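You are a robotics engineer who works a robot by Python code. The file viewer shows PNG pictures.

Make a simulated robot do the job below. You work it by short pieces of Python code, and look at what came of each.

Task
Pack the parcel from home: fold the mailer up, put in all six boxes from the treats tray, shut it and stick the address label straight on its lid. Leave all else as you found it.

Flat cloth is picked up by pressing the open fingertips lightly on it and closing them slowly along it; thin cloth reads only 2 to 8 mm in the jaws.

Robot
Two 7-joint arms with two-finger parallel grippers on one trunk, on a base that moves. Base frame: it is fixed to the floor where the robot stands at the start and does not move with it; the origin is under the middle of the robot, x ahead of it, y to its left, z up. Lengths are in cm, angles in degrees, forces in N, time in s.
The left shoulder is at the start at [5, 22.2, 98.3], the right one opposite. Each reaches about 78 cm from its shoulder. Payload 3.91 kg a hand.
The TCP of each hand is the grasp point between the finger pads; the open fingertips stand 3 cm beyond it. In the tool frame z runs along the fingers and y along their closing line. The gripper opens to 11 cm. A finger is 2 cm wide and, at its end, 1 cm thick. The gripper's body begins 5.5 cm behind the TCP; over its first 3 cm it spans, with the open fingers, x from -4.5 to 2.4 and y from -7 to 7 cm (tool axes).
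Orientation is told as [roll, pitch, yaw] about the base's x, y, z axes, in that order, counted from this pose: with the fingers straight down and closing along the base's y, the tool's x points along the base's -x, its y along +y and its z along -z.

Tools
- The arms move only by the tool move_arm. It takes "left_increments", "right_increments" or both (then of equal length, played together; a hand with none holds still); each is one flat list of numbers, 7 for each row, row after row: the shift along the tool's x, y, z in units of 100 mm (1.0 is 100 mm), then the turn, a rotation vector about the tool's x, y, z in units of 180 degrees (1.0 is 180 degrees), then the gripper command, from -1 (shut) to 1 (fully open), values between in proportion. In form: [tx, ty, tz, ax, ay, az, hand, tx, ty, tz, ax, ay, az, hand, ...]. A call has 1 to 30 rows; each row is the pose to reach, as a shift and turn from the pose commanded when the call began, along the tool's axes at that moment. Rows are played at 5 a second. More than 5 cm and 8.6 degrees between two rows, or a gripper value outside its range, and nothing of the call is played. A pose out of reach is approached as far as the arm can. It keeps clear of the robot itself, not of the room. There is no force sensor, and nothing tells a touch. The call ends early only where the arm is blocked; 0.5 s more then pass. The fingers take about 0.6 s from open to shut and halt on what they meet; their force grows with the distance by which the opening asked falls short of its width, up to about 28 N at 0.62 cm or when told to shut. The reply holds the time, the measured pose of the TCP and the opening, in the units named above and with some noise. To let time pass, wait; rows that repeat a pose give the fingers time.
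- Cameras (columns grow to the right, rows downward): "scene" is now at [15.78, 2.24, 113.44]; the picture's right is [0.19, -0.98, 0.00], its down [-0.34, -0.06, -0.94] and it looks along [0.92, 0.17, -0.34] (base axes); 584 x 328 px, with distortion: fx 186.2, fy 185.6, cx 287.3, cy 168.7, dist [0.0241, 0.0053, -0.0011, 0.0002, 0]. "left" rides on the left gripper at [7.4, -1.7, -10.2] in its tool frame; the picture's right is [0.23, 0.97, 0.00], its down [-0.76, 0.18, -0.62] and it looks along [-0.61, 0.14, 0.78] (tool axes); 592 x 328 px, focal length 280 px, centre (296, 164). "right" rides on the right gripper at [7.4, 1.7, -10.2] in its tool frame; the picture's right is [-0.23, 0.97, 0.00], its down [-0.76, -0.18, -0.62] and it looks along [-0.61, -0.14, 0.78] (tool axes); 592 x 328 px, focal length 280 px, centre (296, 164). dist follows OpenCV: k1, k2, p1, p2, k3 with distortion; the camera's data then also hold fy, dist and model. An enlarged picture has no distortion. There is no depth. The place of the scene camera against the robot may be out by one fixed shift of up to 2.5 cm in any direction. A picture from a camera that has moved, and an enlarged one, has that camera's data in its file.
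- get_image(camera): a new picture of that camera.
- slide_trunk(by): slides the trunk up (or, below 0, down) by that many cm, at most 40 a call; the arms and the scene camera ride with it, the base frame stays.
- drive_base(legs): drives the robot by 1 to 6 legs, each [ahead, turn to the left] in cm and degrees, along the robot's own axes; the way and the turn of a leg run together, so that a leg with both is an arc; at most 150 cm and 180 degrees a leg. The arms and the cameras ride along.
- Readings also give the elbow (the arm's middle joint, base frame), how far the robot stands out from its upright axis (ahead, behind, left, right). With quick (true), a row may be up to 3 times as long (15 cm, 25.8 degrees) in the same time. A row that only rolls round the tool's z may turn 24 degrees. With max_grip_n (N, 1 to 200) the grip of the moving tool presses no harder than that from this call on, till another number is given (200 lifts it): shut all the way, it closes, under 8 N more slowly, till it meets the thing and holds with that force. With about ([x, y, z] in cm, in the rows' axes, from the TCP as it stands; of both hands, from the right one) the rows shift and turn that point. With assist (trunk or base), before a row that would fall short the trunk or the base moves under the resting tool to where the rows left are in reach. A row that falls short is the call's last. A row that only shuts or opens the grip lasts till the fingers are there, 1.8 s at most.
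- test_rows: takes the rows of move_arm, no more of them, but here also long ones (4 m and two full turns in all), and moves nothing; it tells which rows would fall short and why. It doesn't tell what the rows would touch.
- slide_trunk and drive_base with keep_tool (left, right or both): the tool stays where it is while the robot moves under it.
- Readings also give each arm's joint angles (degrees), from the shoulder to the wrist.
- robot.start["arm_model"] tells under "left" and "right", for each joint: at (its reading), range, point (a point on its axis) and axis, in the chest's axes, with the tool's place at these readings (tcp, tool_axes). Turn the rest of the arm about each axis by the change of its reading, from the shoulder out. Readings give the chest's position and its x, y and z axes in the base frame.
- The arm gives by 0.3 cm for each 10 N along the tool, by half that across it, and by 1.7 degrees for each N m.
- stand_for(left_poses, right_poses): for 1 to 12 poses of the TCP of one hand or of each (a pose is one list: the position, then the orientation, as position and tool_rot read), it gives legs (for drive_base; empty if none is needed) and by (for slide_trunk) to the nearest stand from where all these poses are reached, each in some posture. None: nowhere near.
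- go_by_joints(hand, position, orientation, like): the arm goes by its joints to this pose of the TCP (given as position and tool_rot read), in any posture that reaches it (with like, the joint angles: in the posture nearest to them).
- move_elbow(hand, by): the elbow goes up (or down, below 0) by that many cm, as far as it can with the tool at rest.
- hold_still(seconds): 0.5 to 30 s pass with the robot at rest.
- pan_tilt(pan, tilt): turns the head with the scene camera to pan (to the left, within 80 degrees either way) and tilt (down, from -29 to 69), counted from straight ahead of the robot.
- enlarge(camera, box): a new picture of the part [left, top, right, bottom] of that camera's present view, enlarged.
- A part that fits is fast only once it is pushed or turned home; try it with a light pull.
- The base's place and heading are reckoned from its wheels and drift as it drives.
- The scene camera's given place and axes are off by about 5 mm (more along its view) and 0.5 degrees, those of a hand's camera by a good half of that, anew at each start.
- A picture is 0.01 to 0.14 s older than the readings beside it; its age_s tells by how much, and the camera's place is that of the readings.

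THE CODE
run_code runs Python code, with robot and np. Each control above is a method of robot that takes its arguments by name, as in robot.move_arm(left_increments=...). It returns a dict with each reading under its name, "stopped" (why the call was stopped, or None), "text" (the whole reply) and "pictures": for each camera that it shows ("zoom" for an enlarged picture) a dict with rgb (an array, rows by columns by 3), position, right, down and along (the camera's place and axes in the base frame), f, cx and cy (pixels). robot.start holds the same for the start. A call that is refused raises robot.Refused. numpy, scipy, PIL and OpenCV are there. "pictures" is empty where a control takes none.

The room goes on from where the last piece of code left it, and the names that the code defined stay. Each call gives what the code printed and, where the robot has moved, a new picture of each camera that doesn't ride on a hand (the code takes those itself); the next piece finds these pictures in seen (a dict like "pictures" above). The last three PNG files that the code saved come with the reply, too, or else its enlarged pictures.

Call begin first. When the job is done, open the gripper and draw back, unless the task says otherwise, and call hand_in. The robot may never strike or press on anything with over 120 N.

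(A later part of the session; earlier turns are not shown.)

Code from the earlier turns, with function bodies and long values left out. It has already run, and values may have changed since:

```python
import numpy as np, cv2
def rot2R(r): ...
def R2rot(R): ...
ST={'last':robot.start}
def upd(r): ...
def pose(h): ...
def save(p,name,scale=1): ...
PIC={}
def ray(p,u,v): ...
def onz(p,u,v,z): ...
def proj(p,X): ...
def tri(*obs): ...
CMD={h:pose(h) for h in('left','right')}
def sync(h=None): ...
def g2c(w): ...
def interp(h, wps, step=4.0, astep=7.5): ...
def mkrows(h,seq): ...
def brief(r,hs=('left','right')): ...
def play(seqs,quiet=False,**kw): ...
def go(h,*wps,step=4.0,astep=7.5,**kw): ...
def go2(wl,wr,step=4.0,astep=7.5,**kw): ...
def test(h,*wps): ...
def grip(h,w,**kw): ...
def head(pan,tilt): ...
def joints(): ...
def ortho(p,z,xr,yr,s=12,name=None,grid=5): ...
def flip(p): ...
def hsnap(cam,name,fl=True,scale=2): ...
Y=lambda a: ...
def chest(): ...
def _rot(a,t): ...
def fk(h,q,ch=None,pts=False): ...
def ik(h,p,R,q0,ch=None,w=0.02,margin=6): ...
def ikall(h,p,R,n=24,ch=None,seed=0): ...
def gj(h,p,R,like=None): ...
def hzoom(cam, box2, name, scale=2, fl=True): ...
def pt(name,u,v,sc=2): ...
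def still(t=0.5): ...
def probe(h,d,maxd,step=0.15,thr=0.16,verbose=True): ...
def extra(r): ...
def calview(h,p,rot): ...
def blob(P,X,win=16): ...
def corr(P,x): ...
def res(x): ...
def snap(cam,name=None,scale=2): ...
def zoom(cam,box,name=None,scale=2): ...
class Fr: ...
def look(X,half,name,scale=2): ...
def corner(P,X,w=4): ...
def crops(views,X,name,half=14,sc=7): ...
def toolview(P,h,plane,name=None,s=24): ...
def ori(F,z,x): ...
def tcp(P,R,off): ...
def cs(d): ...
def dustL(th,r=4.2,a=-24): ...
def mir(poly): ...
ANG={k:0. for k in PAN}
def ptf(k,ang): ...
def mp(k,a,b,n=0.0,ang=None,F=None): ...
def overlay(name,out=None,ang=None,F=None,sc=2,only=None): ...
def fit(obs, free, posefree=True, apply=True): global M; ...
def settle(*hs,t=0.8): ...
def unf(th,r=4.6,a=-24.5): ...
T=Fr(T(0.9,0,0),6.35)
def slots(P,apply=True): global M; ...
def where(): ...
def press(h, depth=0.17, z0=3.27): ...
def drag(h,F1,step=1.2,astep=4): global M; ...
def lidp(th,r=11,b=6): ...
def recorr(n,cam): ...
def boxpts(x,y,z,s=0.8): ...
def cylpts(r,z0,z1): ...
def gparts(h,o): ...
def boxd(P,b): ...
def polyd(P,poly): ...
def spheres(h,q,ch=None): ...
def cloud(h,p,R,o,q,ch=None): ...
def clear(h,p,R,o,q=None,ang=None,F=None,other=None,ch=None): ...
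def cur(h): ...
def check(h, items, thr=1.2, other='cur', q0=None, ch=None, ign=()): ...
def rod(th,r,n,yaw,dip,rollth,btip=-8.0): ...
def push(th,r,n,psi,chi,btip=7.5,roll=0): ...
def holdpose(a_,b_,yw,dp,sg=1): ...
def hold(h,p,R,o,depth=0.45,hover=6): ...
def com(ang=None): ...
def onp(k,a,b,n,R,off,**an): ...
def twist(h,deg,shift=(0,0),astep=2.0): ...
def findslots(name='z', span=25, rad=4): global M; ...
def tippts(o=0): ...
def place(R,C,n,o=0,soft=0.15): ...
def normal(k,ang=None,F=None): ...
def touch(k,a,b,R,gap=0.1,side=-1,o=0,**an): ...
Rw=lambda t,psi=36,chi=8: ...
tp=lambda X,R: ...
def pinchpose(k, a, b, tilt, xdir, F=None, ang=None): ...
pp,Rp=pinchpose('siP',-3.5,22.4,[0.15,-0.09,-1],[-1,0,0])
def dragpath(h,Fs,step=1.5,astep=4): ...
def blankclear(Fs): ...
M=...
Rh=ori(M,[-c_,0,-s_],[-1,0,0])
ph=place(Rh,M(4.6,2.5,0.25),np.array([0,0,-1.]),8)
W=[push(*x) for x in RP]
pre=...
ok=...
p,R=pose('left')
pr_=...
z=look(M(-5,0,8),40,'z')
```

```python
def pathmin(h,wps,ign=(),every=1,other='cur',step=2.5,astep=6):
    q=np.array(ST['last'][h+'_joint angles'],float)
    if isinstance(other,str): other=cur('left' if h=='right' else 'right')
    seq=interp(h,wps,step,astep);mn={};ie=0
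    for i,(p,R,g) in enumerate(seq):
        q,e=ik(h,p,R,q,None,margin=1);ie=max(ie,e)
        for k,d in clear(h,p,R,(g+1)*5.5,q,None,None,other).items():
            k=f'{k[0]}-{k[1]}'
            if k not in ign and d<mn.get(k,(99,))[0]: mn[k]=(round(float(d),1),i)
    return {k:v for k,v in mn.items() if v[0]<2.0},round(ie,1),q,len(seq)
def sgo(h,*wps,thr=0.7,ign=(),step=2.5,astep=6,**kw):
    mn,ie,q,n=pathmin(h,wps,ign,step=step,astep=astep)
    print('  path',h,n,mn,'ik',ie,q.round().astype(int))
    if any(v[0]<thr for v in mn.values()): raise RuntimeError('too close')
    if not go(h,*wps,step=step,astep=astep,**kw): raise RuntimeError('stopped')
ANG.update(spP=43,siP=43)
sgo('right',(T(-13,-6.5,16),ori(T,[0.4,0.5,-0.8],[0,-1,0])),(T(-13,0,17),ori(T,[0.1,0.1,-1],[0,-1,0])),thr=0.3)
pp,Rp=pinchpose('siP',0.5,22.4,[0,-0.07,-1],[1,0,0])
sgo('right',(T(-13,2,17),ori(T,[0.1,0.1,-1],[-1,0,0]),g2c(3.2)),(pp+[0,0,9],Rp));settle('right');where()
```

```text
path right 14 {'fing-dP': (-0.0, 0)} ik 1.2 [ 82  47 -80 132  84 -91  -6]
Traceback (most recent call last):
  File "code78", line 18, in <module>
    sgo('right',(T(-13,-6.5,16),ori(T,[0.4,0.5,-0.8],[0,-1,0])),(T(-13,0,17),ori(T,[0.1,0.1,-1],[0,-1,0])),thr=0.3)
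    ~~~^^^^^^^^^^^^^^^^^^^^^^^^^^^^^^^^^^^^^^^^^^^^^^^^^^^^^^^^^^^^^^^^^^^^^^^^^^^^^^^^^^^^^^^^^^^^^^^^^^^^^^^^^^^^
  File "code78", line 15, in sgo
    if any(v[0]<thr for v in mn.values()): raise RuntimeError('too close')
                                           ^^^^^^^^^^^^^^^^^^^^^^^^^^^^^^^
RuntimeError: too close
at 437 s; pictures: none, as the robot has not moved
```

```python
p,R=CMD['right'];print(T.inv(p+R[:,2]*3),M.inv(p+R[:,2]*3))
sgo('right',(p+T.R@[0,-0.5,-3],None),(p+T.R@[-2.5,-0.5,-6],None),thr=0.2)
sgo('right',(T(-15,-6,10),ori(T,[0.4,0.5,-0.8],[0,-1,0])),(T(-15,0,17),ori(T,[0.1,0.1,-1],[0,-1,0])),thr=0.5)
pp,Rp=pinchpose('siP',0.5,22.4,[0,-0.07,-1],[1,0,0])
sgo('right',(T(-15,3,17),ori(T,[0.1,0.1,-1],[-1,0,0]),g2c(3.2)),(pp+[0,0,9],Rp));settle('right');where()
```

```text
[-6.62 -6.42 15.62] [-13.78  14.72  15.62]
  path right 4 {'fing-dP': (0.9, 0)} ik 0.0 [ 37  88 -80 141 -20 -25 -11]
r [51.39, -33.63, 95.04] [-61.4, 6.6, 134.0] o=0.0 t=438.3 err [[-0.1, -0.13, -0.04]]
  path right 14 {} ik 1.0 [ 72  45 -69 136  81 -99  -3]
!! None right hand out of reach, approached as far as the arm can: row 4 (row 4: joint 4 at its end (1 is at the shoulder); short by 0.7 cm and 6.0 degrees)
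r [50.2, -32.8, 94.51] [-51.4, -6.8, 127.7] o=0.0 t=439.4 err [[0.0, 0.0, 0.0]]
Traceback (most recent call last):
  File "code79", line 4, in <module>
    sgo('right',(T(-15,-6,10),ori(T,[0.4,0.5,-0.8],[0,-1,0])),(T(-15,0,17),ori(T,[0.1,0.1,-1],[0,-1,0])),thr=0.5)
    ~~~^^^^^^^^^^^^^^^^^^^^^^^^^^^^^^^^^^^^^^^^^^^^^^^^^^^^^^^^^^^^^^^^^^^^^^^^^^^^^^^^^^^^^^^^^^^^^^^^^^^^^^^^^^
  File "code78", line 16, in sgo
    if not go(h,*wps,step=step,astep=astep,**kw): raise RuntimeError('stopped')
                                                  ^^^^^^^^^^^^^^^^^^^^^^^^^^^^^
RuntimeError: stopped
at 439 s; pictures: scene
```

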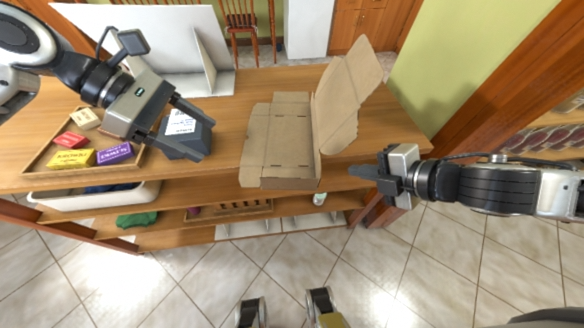

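```python
sgo('right',(T(-13.5,-3,11),None),(T(-13.5,2,14),ori(T,[0.4,0.5,-0.8],[0,-1,0])),(T(-13,4,17),ori(T,[0.1,0.1,-1],[0,-1,0])),thr=0.5)
pp,Rp=pinchpose('siP',0.5,22.4,[0,-0.07,-1],[1,0,0])
sgo('right',(T(-14,4,17),ori(T,[0.1,0.1,-1],[-1,0,0]),g2c(3.2)),(pp+[0,0,9],Rp));settle('right');where()
```

```text
path right 14 {} ik 2.3 [  58   29  -55  129   71 -114   -5]
!! None right hand out of reach, approached as far as the arm can: row 1 (row 1: joint 4 at its end (1 is at the shoulder); short by 2.0 cm and 0.0 degrees)
r [50.13, -32.51, 94.6] [-51.4, -6.8, 127.7] o=0.0 t=439.9 err [[0.0, 0.0, 0.0]]
Traceback (most recent call last):
  File "code80", line 2, in <module>
    sgo('right',(T(-13.5,-3,11),None),(T(-13.5,2,14),ori(T,[0.4,0.5,-0.8],[0,-1,0])),(T(-13,4,17),ori(T,[0.1,0.1,-1],[0,-1,0])),thr=0.5)
    ~~~^^^^^^^^^^^^^^^^^^^^^^^^^^^^^^^^^^^^^^^^^^^^^^^^^^^^^^^^^^^^^^^^^^^^^^^^^^^^^^^^^^^^^^^^^^^^^^^^^^^^^^^^^^^^^^^^^^^^^^^^^^^^^^^^^
  File "code78", line 16, in sgo
    if not go(h,*wps,step=step,astep=astep,**kw): raise RuntimeError('stopped')
                                                  ^^^^^^^^^^^^^^^^^^^^^^^^^^^^^
RuntimeError: stopped
at 440 s; pictures: scene
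```

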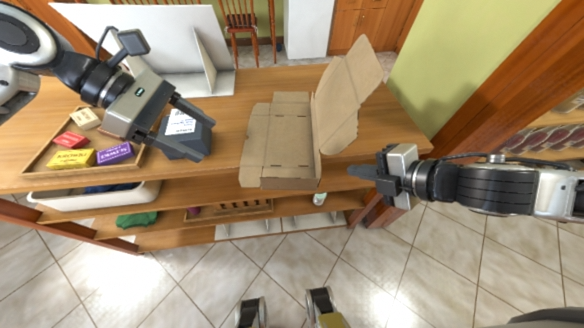

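```python
wp=[(T(-11.8,-6,10.5),ori(T,[0.3,0.8,-0.5],[0,-1,-0.6])),(T(-12,0,13),ori(T,[0.15,0.55,-0.8],[0,-1,0])),(T(-12.5,3,17),ori(T,[0.05,0.1,-1],[0,-1,0]))]
print(pathmin('right',wp),test('right',*wp))
sgo('right',*wp,thr=0.5)
pp,Rp=pinchpose('siP',0.5,22.4,[0,-0.07,-1],[1,0,0])
sgo('right',(T(-13,4,17),ori(T,[0.05,0.1,-1],[-1,0,0]),g2c(3.2)),(pp+[0,0,9],Rp));settle('right');where()
```

```text
({'body-dP': (-0.1, 12)}, np.float64(0.0), array([ 80.77,  39.5 , -78.11, 126.74,  85.3 , -93.17,  -3.57]), 19) every row is in reach
  path right 19 {'body-dP': (-0.1, 12)} ik 0.0 [ 81  40 -78 127  85 -93  -4]
Traceback (most recent call last):
  File "code81", line 4, in <module>
    sgo('right',*wp,thr=0.5)
    ~~~^^^^^^^^^^^^^^^^^^^^^
  File "code78", line 15, in sgo
    if any(v[0]<thr for v in mn.values()): raise RuntimeError('too close')
                                           ^^^^^^^^^^^^^^^^^^^^^^^^^^^^^^^
RuntimeError: too close
at 440 s; pictures: scene
```

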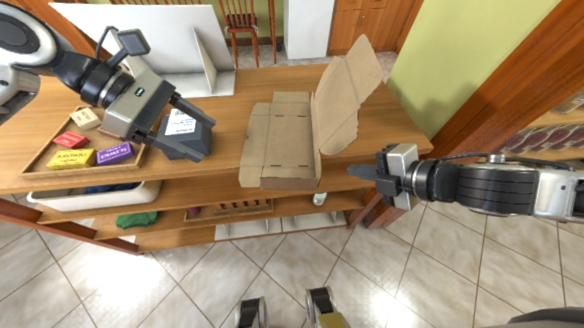

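```python
wp=[(T(-12.5,-6,10.5),ori(T,[0.3,0.8,-0.5],[0,-1,-0.6])),(T(-14.5,0,13),ori(T,[0.15,0.55,-0.8],[0,-1,0])),(T(-15,5,17),ori(T,[0.05,0.1,-1],[0,-1,0]))]
print(test('right',*wp))
sgo('right',*wp,thr=0.5)
pp,Rp=pinchpose('siP',0.5,22.4,[0,-0.07,-1],[1,0,0])
sgo('right',(T(-14,5,17),ori(T,[0.05,0.1,-1],[-1,0,0]),g2c(3.2)),(pp+[0,0,9],Rp));settle('right');where()
```

```text
every row is in reach
  path right 19 {'body-dP': (0.6, 12)} ik 0.0 [ 80  35 -78 130  84 -95   4]
r [46.1, -20.69, 101.03] [-2.8, -5.9, 96.8] o=0.0 t=444.2 err [[-0.23, -0.09, 0.0]]
  path right 33 {} ik 2.7 [  59   20  -59  113   64 -114  171]
r [51.21, -16.67, 99.54] [3.9, 0.2, -91.2] o=3.19 t=452.5 err [[0.07, -0.05, 0.2]]
left tcp T [-6.05 25.73 19.83] elbow T [-24.9   57.12  24.53] [55.5, 51.2, -47.4, 107.8, 107.5, -81.1, 130.1]
right tcp T [-9.83  8.35 15.47] elbow T [-19.38 -10.15  54.92] [135.2, 3.5, -138.1, 113.9, 126.0, -41.6, 172.5]
at 453 s; pictures: scene
```

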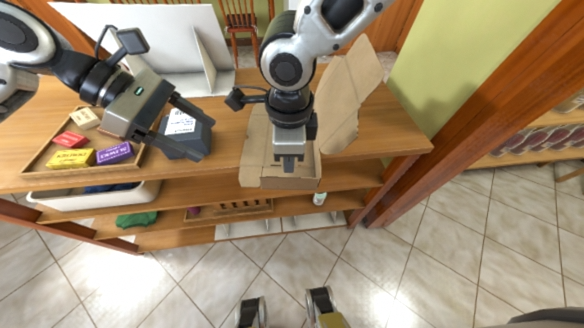

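```python
FB=Fr(T(7.2,0.5,0),T.ang+188)
sv=CMD['right'];CMD['right']=(pp,Rp)
Fs=[Fr(T(11,3,0),T.ang+110),Fr(T(11,0.5,0),T.ang+150),FB]
w=dragpath('right',Fs,step=1.0,astep=3);CMD['right']=sv
print(blankclear([x[4] for x in w]));check('right',w[::5],ign=('fing-siP',),thr=2)
print(test('right',(pp,Rp),*[x[:2] for x in w[::3]+w[-1:]]))
```

```text
{'printer': 2.3, 'label': 8.3, 'stand': 3.6, 'wall': 23.2, 'tray': 19.8}
0 IKERR 1.6 [ 122    0 -145  108  120  -34  170] {}
1  [ 120   13 -145  116   99  -36  170] {}
2  [ 118   25 -145  117   93  -41  152] {}
3  [ 117   36 -145  114   94  -44  127] {}
4  [ 116   43 -145  108   99  -47  101] {}
5  [ 113   46 -141   98  104  -51   75] {}
6  [ 108   46 -137   87  109  -55   51] {}
7  [ 102   43 -132   74  114  -60   28] {}
8  [  97   37 -127   59  118  -65    6] {}
right hand would fall short: row 1, 2, 3 (row 1: joint 3, 7 at its end (1 is at the shoulder); short by 3.4 cm and 0.0 degrees; another posture of the arm reaches the last pose; with assist the robot looks for a place from which the rows are in reach)
at 453 s; pictures: scene
```

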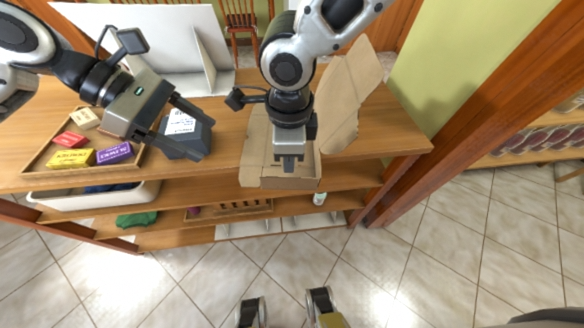

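```python
for a_,ln in((-1,0.3),(-2,0.4),(-3,0.5)):
    pp,Rp=pinchpose('siP',a_,22.4,[ln,-0.07,-1],[1,0,0])
    sv=CMD['right'];CMD['right']=(pp,Rp)
    w=dragpath('right',Fs,step=1.0,astep=3);CMD['right']=sv
    print(a_,ln);check('right',w[::14]+w[-1:],ign=('fing-siP',),thr=2)
    print(test('right',(pp+[0,0,8],Rp),(pp,Rp),*[x[:2] for x in w[::3]+w[-1:]]))
```

```text
-1 0.3
0 IKERR 1.6 [ 117   20 -145  116  103  -23  170] {}
1  [ 112   46 -140  108  114  -44  105] {}
2  [  99   42 -129   69  126  -71   43] {}
3 IKERR 1.2 [  82   13 -118    8  119  -93  -14] {}
right hand would fall short: row 2, 3, 17 (row 2: joint 3, 7 at its end (1 is at the shoulder); short by 7.0 cm and 0.0 degrees; no clear posture reaches the last pose from here; it does with the base 10.0 cm ahead and 0.0 to the left; it does with the tool turned by [7.0, -29.0, -2.0] degrees about the base axes; with assist the robot looks for a place from which the rows are in reach)
-2 0.4
0 IKERR 1.2 [ 115   27 -145  119   96  -21  170] {'body-dP': 1.1}
1  [ 106   52 -133  103  118  -49   97] {'body-dP': 1.1}
2  [  93   39 -123   57  128  -80   37] {'body-dP': 1.1}
3 IKERR 3.2 [  81   12 -110    8  110  -94  -13] {'body-dP': 1.1}
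right hand would fall short: row 2, 3, 15, 16, 17 (row 2: joint 3, 7 at its end (1 is at the shoulder); short by 7.1 cm and 1.0 degrees; no clear posture reaches the last pose from here; it does with the base 10.0 cm ahead and 0.0 to the left; it does with the tool turned by [7.0, -29.0, -2.0] degrees about the base axes; with assist the robot looks for a place from which the rows are in reach)
-3 0.5
0  [  85   51 -109  123   74  -46  170] {'body-dP': 0.2, 'arm-dP': 1.8}
1  [ 79  60 -98  99 109 -65  95] {'body-dP': 0.2}
2  [ 80  36 -96  42 112 -95  35] {'body-dP': 0.2}
3 IKERR 5.2 [ 80  12 -91   8  89 -97 -13] {'body-dP': 0.2}
right hand would fall short: row 2, 3, 14, 15, 16, 17 (row 2: joint 3, 7 at its end (1 is at the shoulder); short by 6.2 cm and 1.0 degrees; no clear posture reaches the last pose from here; it does with the base 20.0 cm ahead and 0.0 to the left; with assist the robot looks for a place from which the rows are in reach)
at 453 s; pictures: scene
```

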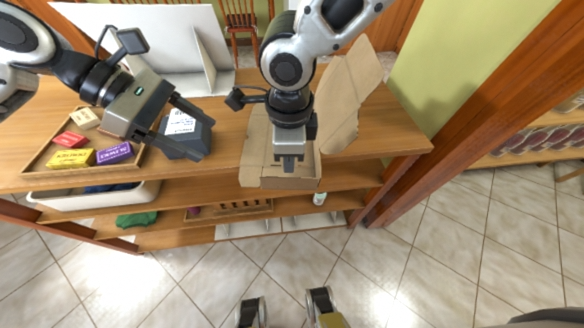

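```python
pp,Rp=pinchpose('siP',3.0,22.4,[-0.05,-0.07,-1],[-1,0,0])
sgo('right',(T(-14,5,17),ori(T,[0.05,0.1,-1],[-1,0,0])),(pp+[0,0,8]+T.R@[-2,1,0],Rp));settle('right');where()
sv=CMD['right'];CMD['right']=(pp,Rp)
w=dragpath('right',Fs,step=1.0,astep=3);CMD['right']=sv
check('right',w[::7]+w[-1:],ign=('fing-siP',),thr=2)
print(test('right',(pp+[0,0,8],Rp),(pp,Rp),*[x[:2] for x in w[::3]+w[-1:]]))
```

```text
path right 31 {} ik 0.0 [ 116    8 -119  110  105  -63   10]
r [48.98, -13.23, 98.39] [-3.9, 2.6, 88.3] o=3.19 t=460.3 err [[-0.12, -0.04, 0.05]]
left tcp T [-6.05 25.73 19.83] elbow T [-24.92  56.91  24.6 ] [55.3, 51.3, -47.5, 107.8, 107.4, -81.0, 130.0]
right tcp T [-11.57  12.17  14.39] elbow T [-13.88 -12.71  46.25] [114.5, 8.9, -116.9, 110.3, 103.6, -65.0, 11.3]
0  [ 106    9 -125  106   93  -58    9] {}
1  [ 109   21 -131  116   88  -54  -10] {}
2  [ 113   33 -138  118   86  -51  -37] {}
3  [ 114   44 -141  113   90  -50  -72] {}
4  [ 111   50 -138  101   97  -52 -109] {}
5  [ 105   49 -132   86  106  -56 -144] {}
6  [ 100   44 -127   72  111  -60 -167] {}
every row is in reach
at 461 s; pictures: scene
```

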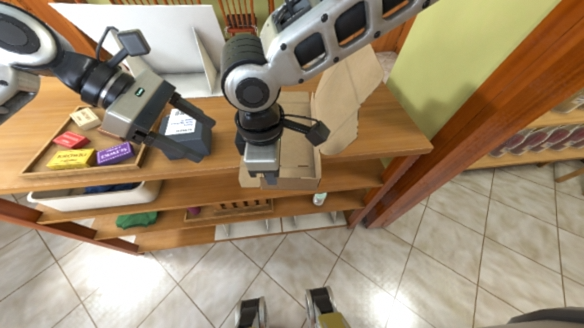

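```python
go('right',(pp+[0,0,6.5],Rp),step=2);settle('right');go('right',(pp,Rp),step=1.2);settle('right');hsnap('right','r');overlay('r',only=['siP','spP','soP','base'])
```

```text
r [51.28, -13.99, 96.79] [-4.0, 3.1, 88.3] o=3.19 t=462.0 err [[0.08, -0.02, -0.05]]
r [51.08, -14.05, 90.38] [-3.9, 2.5, 88.3] o=3.19 t=464.4 err [[-0.12, -0.08, 0.04]]
at 465 s; pictures: scene, r.png, r_o.png
```

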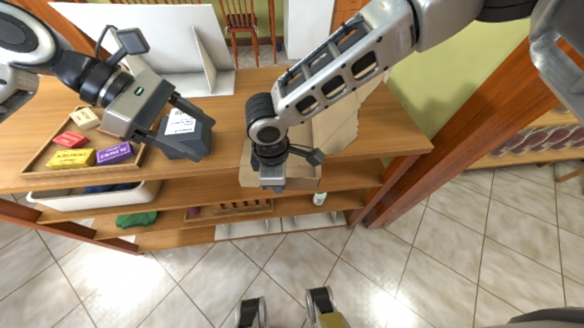

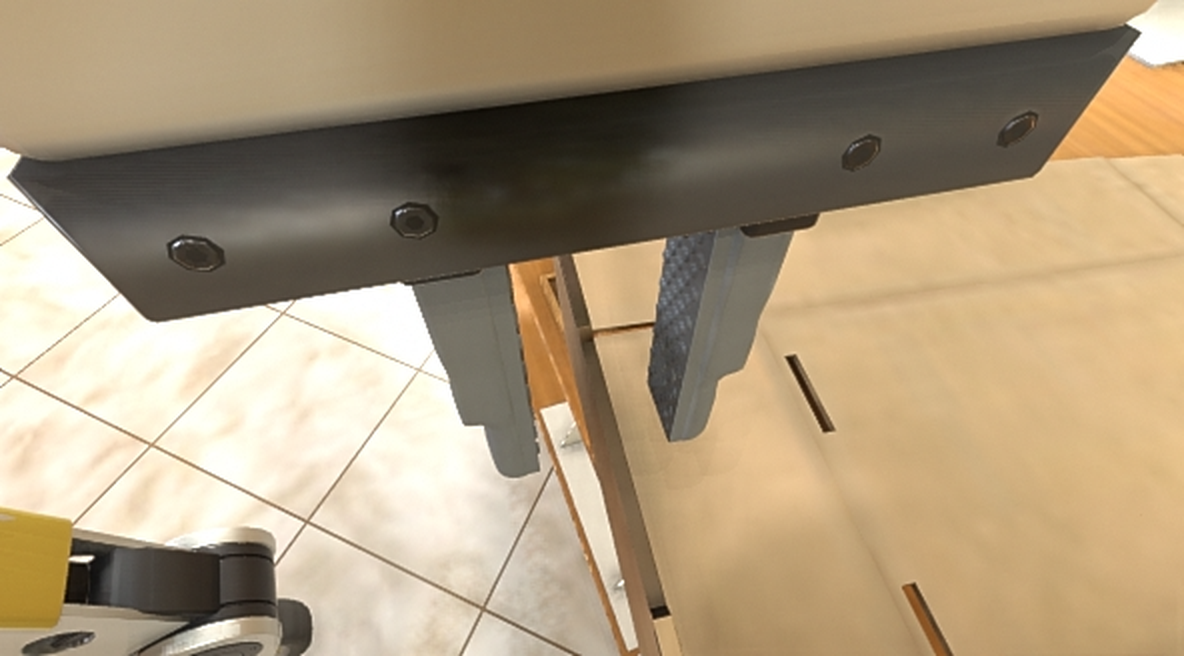

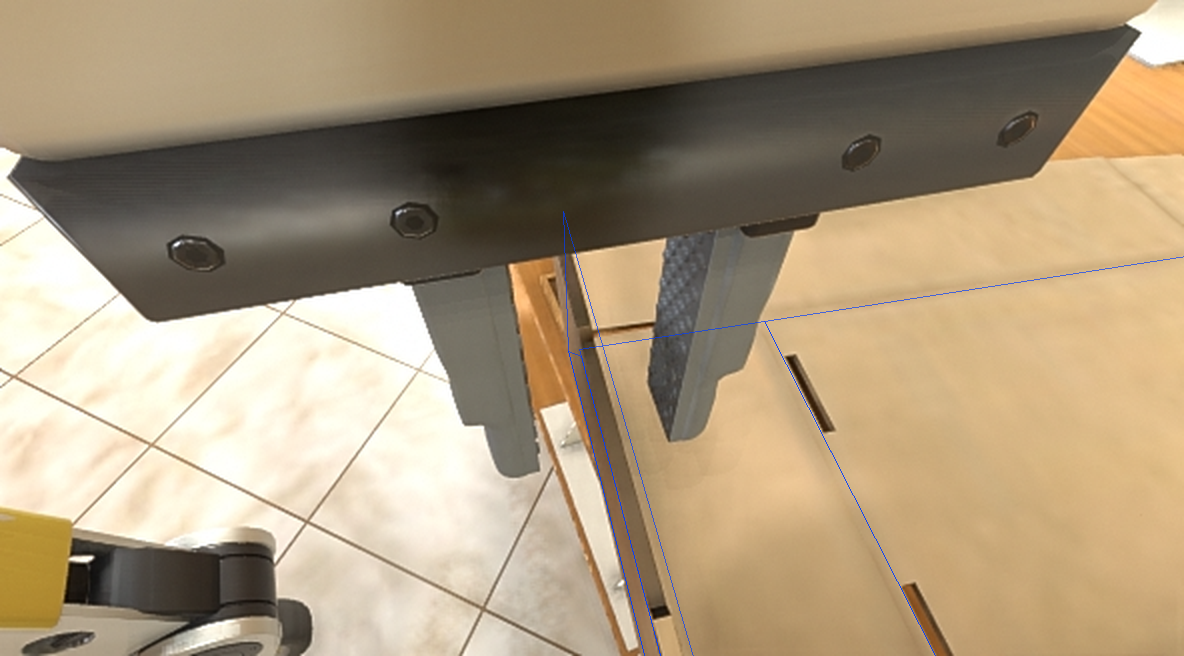

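```python
print(M);slots(PIC['r'],apply=False);slots(PIC['z'])
go('right',(None,None,-1),max_grip_n=20);settle('right')
Fs=[Fr(T(11,2.5,0),T.ang+110),Fr(T(11,-1,0),T.ang+150),Fr(T(7.2,0,0),T.ang+188)]
w=dragpath('right',Fs,step=1.0,astep=3);print(blankclear([x[4] for x in w]))
if go('right',*[x[:2] for x in w]): M=Fs[-1]
still();go('right',(None,None,g2c(3)),max_grip_n=200);settle('right')
z=look(M(0,0,6),40,'z');findslots(span=8,rad=2);overlay('z');where()
```

```text
Fr([ 70.99 -17.62  84.03],88.55)
slots not found 1
4 Fr([ 70.85 -17.61  84.03],88.31) inT [9.7  5.26 0.  ] 82.0 res [0.06 0.06 0.11 0.14]
r [51.12, -14.07, 90.34] [-3.9, 2.5, 88.2] o=0.22 t=466.5 err [[0.0, -0.01, 0.01]]
{'printer': 3.0, 'label': 8.7, 'stand': 4.0, 'wall': 21.7, 'tray': 20.5}
r [71.01, -43.15, 90.57] [-4.0, 2.5, -165.8] o=0.26 t=476.5 err [[0.01, -0.08, 0.23]]
r [70.96, -42.97, 90.42] [-3.8, 2.3, -165.2] o=2.95 t=477.8 err [[-0.04, 0.1, 0.08]]
score 3.83 Fr([ 69.35 -23.51  84.03],193.35)
4 Fr([ 69.28 -23.55  84.03],194.47) inT [ 7.48 -0.46  0.  ] 188.1 res [0.19 0.19 0.07 0.08]
left tcp T [-6.05 25.73 19.84] elbow T [-24.79  56.93  24.62] [55.6, 51.3, -47.6, 107.8, 107.6, -81.1, 130.1]
right tcp T [  7.01 -19.96   6.43] elbow T [-19.04 -29.77  35.68] [95.0, 45.9, -118.1, 71.1, 105.4, -64.8, -167.2]
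at 479 s; pictures: scene, z.png, z_o.png
```

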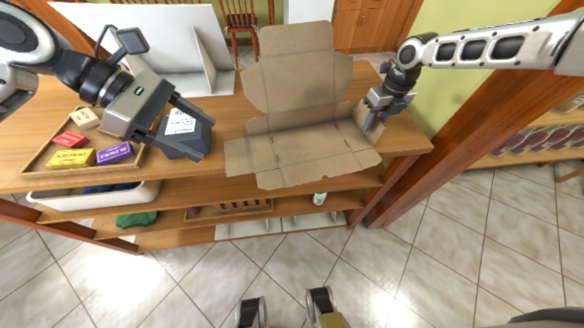

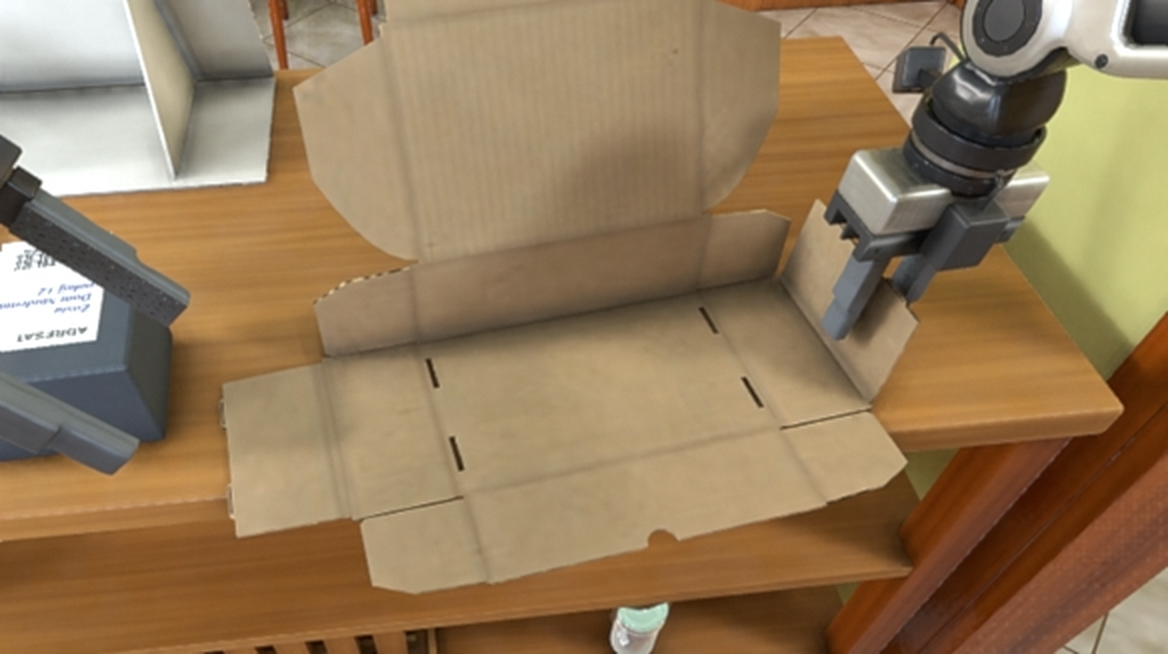

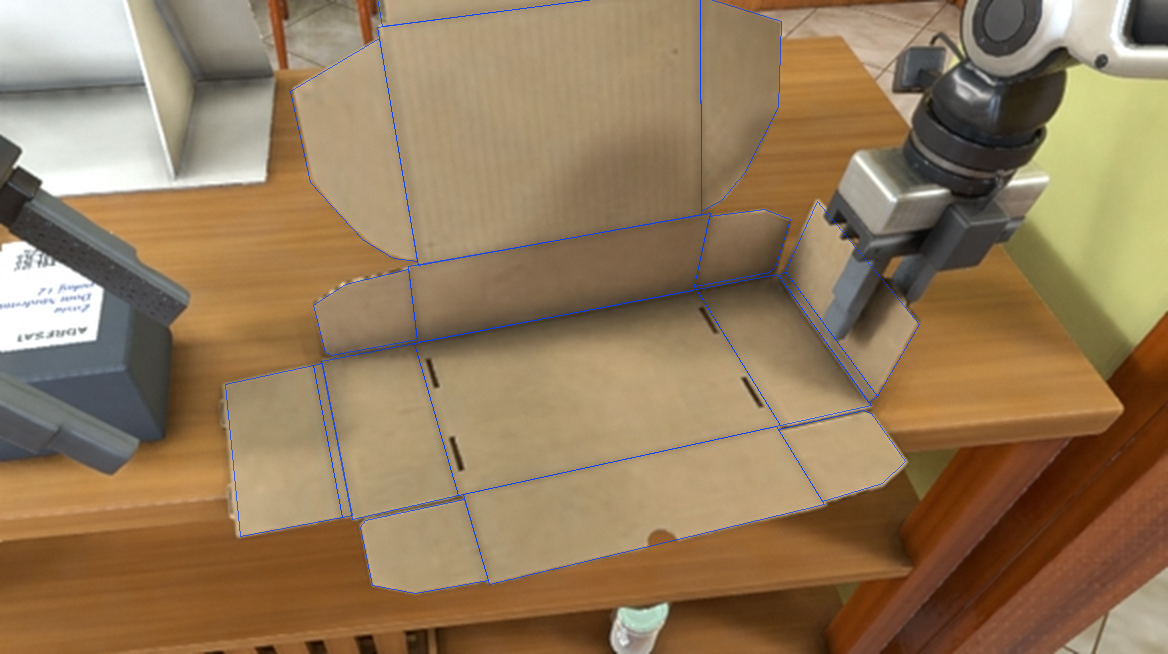

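```python
go('right',(None,None,-1),max_grip_n=20);settle('right')
F1=Fr(T(4.8,-0.5,0),T.ang+188);w=dragpath('right',[F1],step=0.7)
if go('right',*[x[:2] for x in w]): M=F1
still();go('right',(None,None,g2c(3)),max_grip_n=200);settle('right')
go('right',(CMD['right'][0]+[0,0,8],None),step=2)
sgo('right',(T(-3,-20,20),Y(100)),(T(-3,-18,20),Y(10)));settle('right')
z=look(M(0,0,4),36,'z');findslots(span=4,rad=1.5);overlay('z');print(T.inv(com()))
c_,s_=cs(55);Rh=ori(M,[0,-c_,-s_],[0,-1,0]);ph=place(Rh,M(-2.0,-15.3,0.25),np.array([0,0,-1.]),6.5)
qh=check('right',[(ph,Rh,6.5,{'spN':t/2,'siN':t/2}) for t in(0,90,135)],other=None,q0=[83,20,-115,76,90,-61,100],ign=('fing-table','fing-soN'),thr=2)
print(test('right',(ph+[0,0,6],Rh),(ph,Rh)))
```

```text
r [70.97, -42.98, 90.47] [-4.1, 2.6, -165.4] o=0.24 t=480.1 err [[0.0, -0.01, 0.01]]
r [68.32, -43.38, 90.47] [-4.0, 2.5, -165.4] o=0.24 t=482.2 err [[0.05, -0.06, 0.0]]
r [68.32, -43.35, 90.47] [-3.9, 2.5, -165.4] o=2.93 t=483.2 err [[0.05, -0.03, 0.0]]
r [68.64, -43.32, 98.58] [-3.8, 2.4, -165.5] o=2.93 t=485.6 err [[0.32, 0.05, 0.12]]
  path right 31 {} ik 0.0 [ 122   59 -124  104  104  -81   36]
r [60.93, -41.9, 103.76] [0.0, -0.2, 9.8] o=2.93 t=492.7 err [[0.13, 0.23, -0.27]]
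score 4.14 Fr([ 66.32 -23.98  84.03],194.35)
4 Fr([ 66.44 -23.89  84.03],194.48) inT [ 4.61 -0.49  0.  ] 188.1 res [0.06 0.08 0.05 0.03]
[7.92 0.15 5.71]
0  [ 75  17 -97  64 114 -53 117] {'fing-back': 0.9, 'fing-lid': 0.9, 'fing-ebN': 0.8, 'fing-dN': 1.0, 'body-back': -0.1, 'body-lid': -0.1, 'body-ebN': 0.7, 'body-dN': 0.0}
1  [ 75  17 -97  64 114 -53 117] {'fing-back': 0.9, 'fing-lid': 0.9, 'fing-ebN': 0.8, 'fing-dN': 1.0, 'body-back': -0.1, 'body-lid': -0.1, 'body-ebN': 0.7, 'body-dN': 0.0}
2  [ 75  17 -97  64 114 -53 117] {'fing-back': 0.9, 'fing-lid': 0.9, 'fing-ebN': 0.8, 'fing-dN': 1.0, 'fing-siN': 0.4, 'body-back': -0.1, 'body-lid': -0.1, 'body-ebN': 0.7, 'body-dN': 0.0}
every row is in reach
at 494 s; pictures: scene, z.png, z_o.png
```

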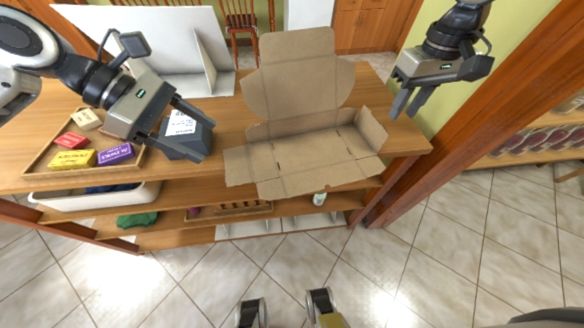

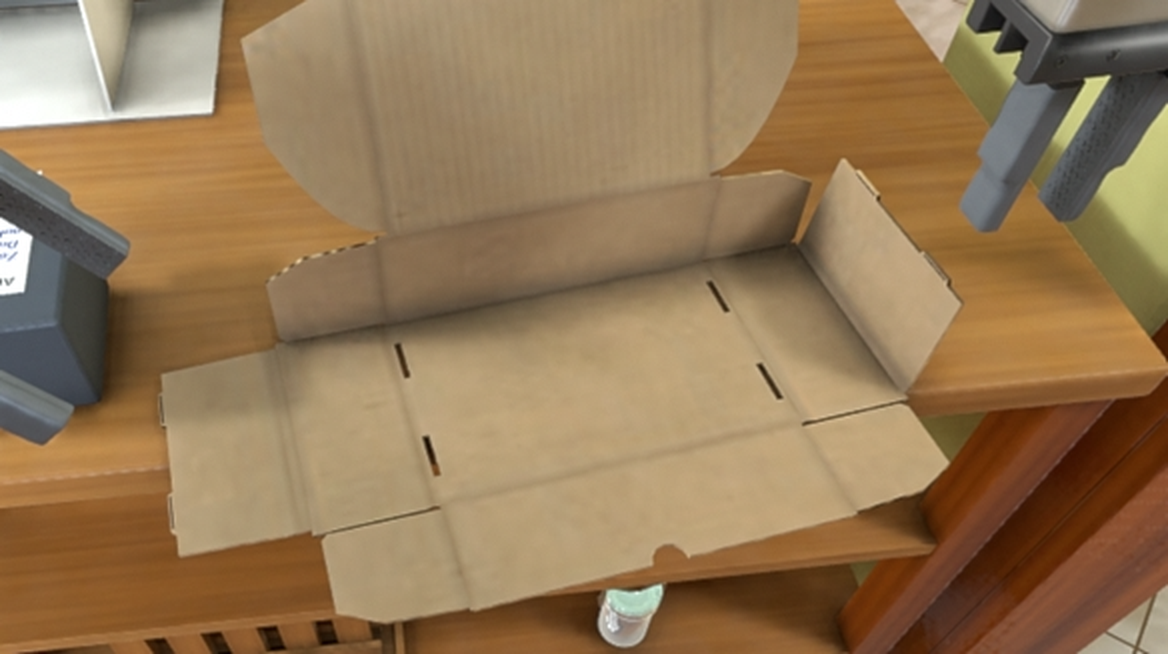

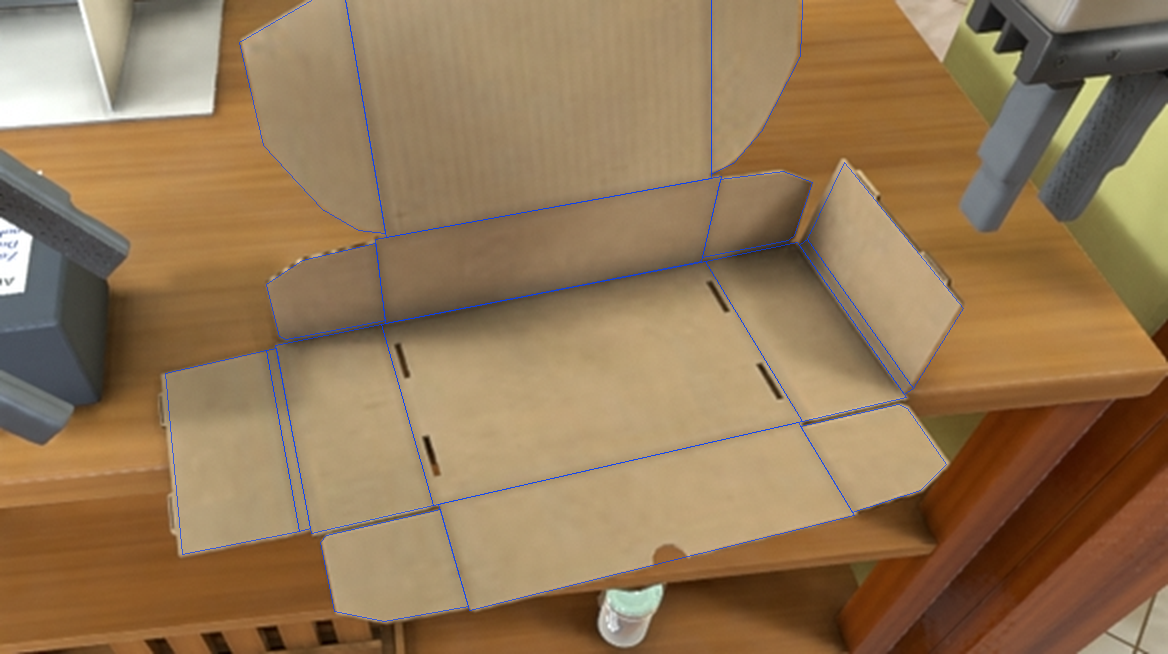

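```python
c_,s_=cs(55);cy,sy=cs(20);Rh=ori(M,[-sy*c_,-cy*c_,-s_],[-sy,-cy,0]);ph=place(Rh,M(-1.6,-15.0,0.25),np.array([0,0,-1.]),4.5)
qh=check('right',[(ph,Rh,4.5,{'spN':t/2,'siN':t/2}) for t in(0,90,135)],other=None,q0=[83,20,-115,76,90,-61,100],ign=('fing-table','fing-soN'),thr=2)
print(test('right',(ph+[0,0,6],Rh),(ph,Rh)))
cy,sy=cs(20);c_,s_=cs(35);Rl=ori(M,[-sy*c_,cy*c_,-s_],[0,0,1])
def tipat(X,R): return tcp(X,R,[0.9,0,2.9])
its=[(tipat(M(5.5,-30,1.0),Rl),Rl,0,{}),(tipat(M(4.2,-24.3,-2.3),Rl),Rl,0,{}),(tipat(M(4.2,-24.3,0),Rl),Rl,0,{'spN':8,'siN':8})]
its+=[touch('siN',4.0,-24.4,Rl,0.1,spN=t/2,siN=t/2,soN=6) for t in(35,50,65,80,95,110,122,132)]
check('left',its,other=cloud('right',ph,Rh,4.5,qh),thr=1.5,q0=[65,30,-110,89,103,-19,131]);print(test('left',*[i[:2] for i in its]))
```

```text
0  [  78   22 -104   79  100  -37  151] {'fing-base': 1.6, 'fing-spN': 1.7}
1  [  78   22 -104   79  100  -37  151] {'fing-base': 1.6, 'fing-spN': 1.7, 'fing-siN': 1.7}
2  [  78   22 -104   79  100  -37  151] {'fing-base': 1.6, 'fing-spN': 1.6, 'fing-siN': -0.1}
every row is in reach
0  [ 52  69 -91 109 122 -14 112] {}
1  [  61   56 -105  103  120   -5  119] {'fing-siN': 0.3}
2  [  70   57 -113  106  120   -3  123] {'fing-siN': 0.1}
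3  [  85   55 -124  110  123   -1  128] {'fing-siN': -0.0}
4  [  91   53 -129  111  125    1  130] {'fing-siN': -0.1}
5  [  95   50 -133  112  128    4  130] {'fing-siN': -0.1}
6  [  97   46 -135  112  130    6  131] {'fing-siN': -0.1}
7  [  98   43 -137  112  133    9  131] {'fing-siN': -0.1}
8  [  99   39 -138  111  135   11  132] {'fing-siN': -0.1}
9  [ 100   36 -138  111  137   12  132] {'fing-siN': -0.1, 'fing-o_fing': 1.4}
10  [ 100   33 -139  110  139   13  132] {'fing-siN': -0.1, 'fing-o_fing': 0.6}
every row is in reach
at 494 s; pictures: scene
```

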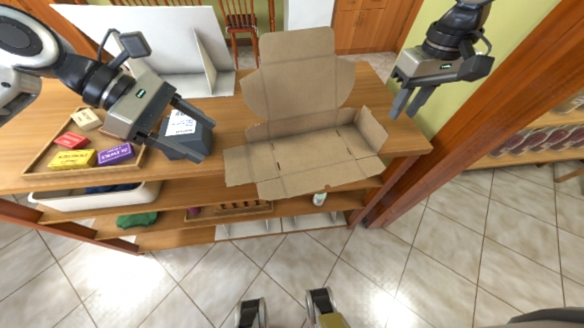

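```python
ph=place(Rh,M(-1.6,-14.5,0.25),np.array([0,0,-1.]),4.5)
sgo('right',(M(6,0,20),ori(M,[-0.2,-0.3,-1],[0.7,-0.7,0]),g2c(4.5)),(ph+[0,0,8],Rh))
hold('right',ph,Rh,4.5,0.45)
sgo('left',(its[0][0]+[0,0,6],Rl,-1),its[0][:2]);settle('left');go('left',its[1][:2],step=1.2);settle('left')
go('left',*[i[:2] for i in its[2:7]],step=0.7);still();print('holder lag',pose('right')[0]-CMD['right'][0]);where()
ANG.update(spN=40,siN=40,soN=6)
z=look(M(0,-14,4),26,'z');overlay('z')
```

```text
path right 20 {} ik 0.0 [ 100   21 -121   86  123  -32  147]
r [64.29, -10.55, 95.17] [-0.2, 34.8, -95.7] o=4.46 t=498.0 err [[0.02, -0.17, -0.05]]
hold right lag [ 0.   -0.06  0.55] height 0.1
  path left 10 {} ik 0.0 [ 19  64 -49 109  99 -28 127]
l [51.88, 6.26, 86.2] [0.0, 55.1, 124.2] o=0.01 t=505.6 err [[-0.09, 0.09, 0.24]]
l [54.6, 1.02, 82.68] [0.0, 55.2, 124.6] o=0.01 t=508.1 err [[-0.06, 0.05, 0.02]]
l [56.74, -2.78, 90.9] [-0.1, 54.9, 124.4] o=0.01 t=512.5 err [[0.05, -0.02, -0.12]]
holder lag [ 0.05 -0.03  0.55]
left tcp T [-2.69 21.57  6.87] elbow T [-29.94  55.76  17.95] [31.0, 48.9, -52.0, 111.6, 70.4, -38.8, 159.2]
right tcp T [ 4.   13.14  3.29] elbow T [-12.41 -17.88  33.49] [88.9, 19.1, -121.7, 79.2, 119.8, -26.4, 142.7]
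at 513 s; pictures: scene, z.png, z_o.png
```

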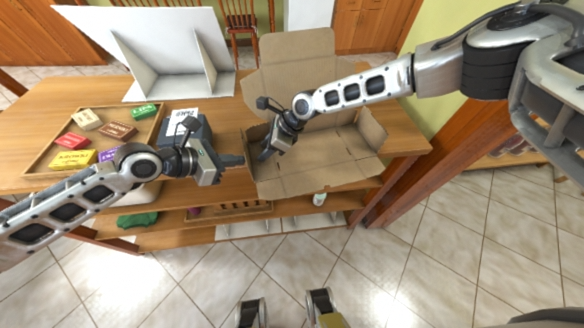

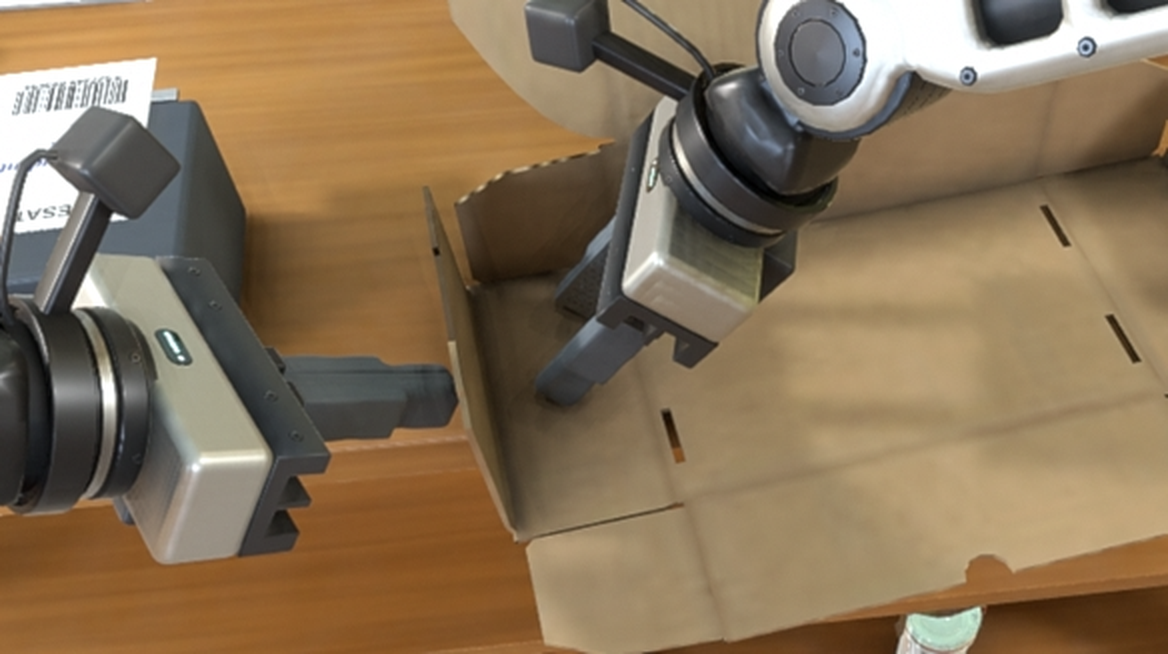

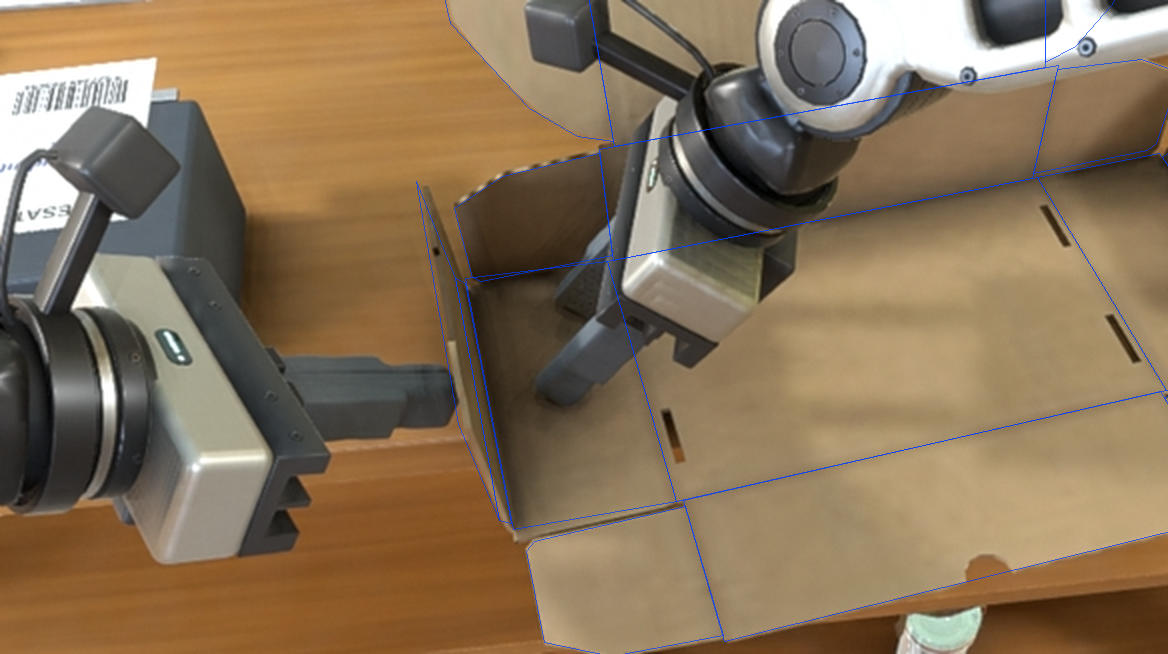

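```python
ww=[touch('siN',4.0,-24.4,Rl,0.1,spN=t/2,siN=t/2,soN=2)[:2] for t in(98,112,120,127)]
go('left',*ww,step=0.7);still();print('holder lag',pose('right')[0]-CMD['right'][0])
go('left',*ww[-2::-1],its[6][:2],(tipat(M(5,-25,6),Rl),Rl),(tipat(M(9,-28,9),Rl),Rl),step=1.5);settle('left')
ANG.update(spN=38,siN=38,soN=0)
go('right',(pose('right')[0]+M.R@[0.5,2,3],None),step=1.5,quiet=True);settle('right')
sgo('right',(CMD['right'][0]+M.R@[3,4,8],None),(T(-4,-12,22),Y(10)));settle('right')
z=look(M(0,0,4),34,'z');slots(z);overlay('z')
```

```text
l [58.09, -6.82, 90.8] [-0.1, 54.7, 124.6] o=0.01 t=515.0 err [[0.18, -0.07, -0.09]]
holder lag [ 0.05 -0.03  0.55]
l [49.11, 3.39, 94.02] [-0.1, 55.0, 124.5] o=0.01 t=518.3 err [[0.03, 0.03, 0.06]]
  path right 23 {} ik 0.0 [ 119   54 -116  108  105  -84   46]
r [59.06, -36.63, 105.92] [0.3, 0.1, 9.9] o=4.45 t=525.9 err [[-0.09, -0.35, -0.11]]
4 Fr([ 66.48 -24.04  84.03],194.10) inT [ 4.64 -0.64  0.  ] 187.7 res [0.06 0.09 0.15 0.18]
at 527 s; pictures: scene, z.png, z_o.png
```

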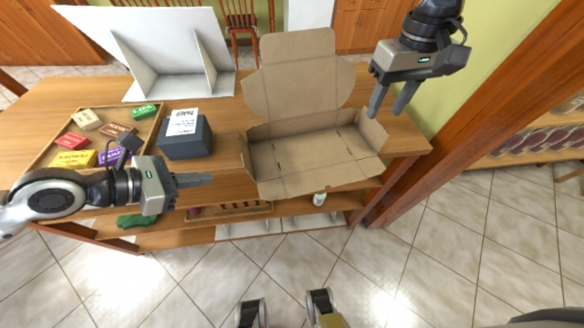

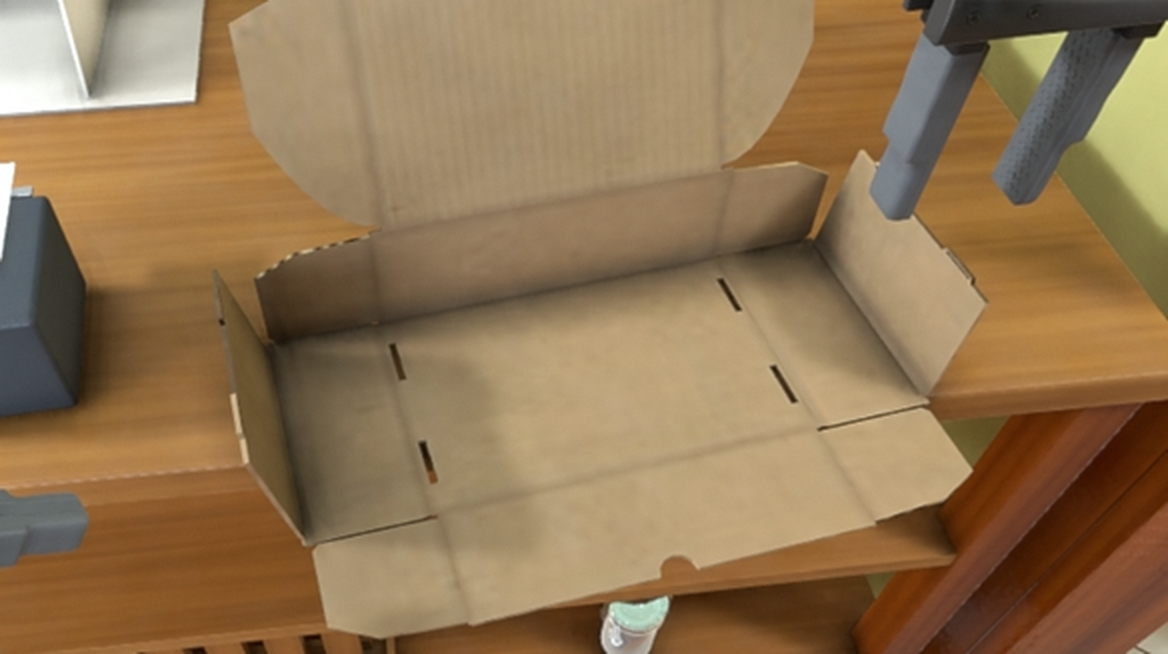

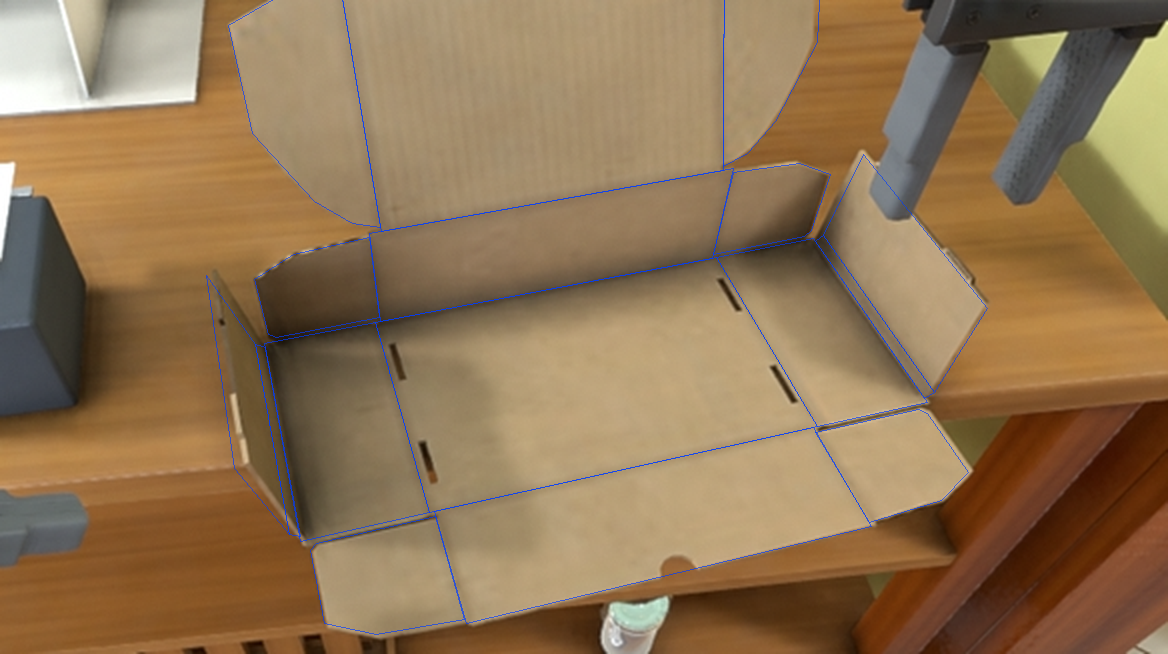

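```python
ANG.update(spN=40,siN=40)
Rh=ori(M,[0,0,-1],[1,0,0]);ph=M(0.0,1.0,3.25)
qh=check('right',[(ph,Rh,8,{'front':t}) for t in(0,90,138)],other=None,ign=('fing-table','fing-base'),thr=2)
cy,sy=cs(38);c_,s_=cs(36);Rl=ori(M,[-cy*c_,sy*c_,-s_],[0,0,1])
its=[(tipat(M(18,-11,1.5),Rl),Rl,0,{}),(tipat(M(12.4,-6.5,-2.6),Rl),Rl,0,{}),(tipat(M(12.4,-6.5,0),Rl),Rl,0,{'front':18})]
its+=[touch('front',12.7,-6.5,Rl,0.1,front=t) for t in(30,45,60,75,90,105,120,134)]
check('left',its,other=cloud('right',ph,Rh,8,qh),thr=1.5);print(test('left',*[i[:2] for i in its]))
```

```text
0  [  90   25 -117   76   97  -64   43] {}
1  [  90   25 -117   76   97  -64   43] {}
2  [  90   25 -117   76   97  -64   43] {'fing-front': 1.2}
0  [-34  -8 -37 126 -17 -47 170] {}
1  [-21 -15 -32 108 -16 -43 170] {'fing-front': 0.0, 'fing-efN': 1.1, 'body-efN': 1.1}
2  [-22 -17 -33 113 -17 -48 169] {'fing-front': -0.1, 'fing-efN': 1.3}
3  [-22 -19 -35 115 -19 -52 169] {'fing-front': -0.1}
4  [-20 -20 -35 116 -19 -54 168] {'fing-front': -0.1}
5  [-18 -21 -34 116 -18 -56 167] {'fing-front': -0.1}
6  [-15 -21 -33 115 -17 -58 168] {'fing-front': -0.1}
7  [-12 -21 -32 114 -15 -59 168] {'fing-front': -0.1}
8  [ -9 -21 -31 112 -14 -60 168] {'fing-front': -0.1}
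9  [ -5 -21 -29 110 -13 -60 168] {'fing-front': -0.1}
10  [ -2 -21 -28 107 -12 -60 169] {'fing-front': -0.1}
left hand would fall short: row 1, 2, 3, 4, 5, 6, 7, 8, 9, 10, 11 (row 1: the arm would meet the robot's body; short by 7.3 cm and 10.0 degrees; another posture of the arm reaches the last pose; with assist the robot looks for a place from which the rows are in reach)
at 527 s; pictures: scene
```

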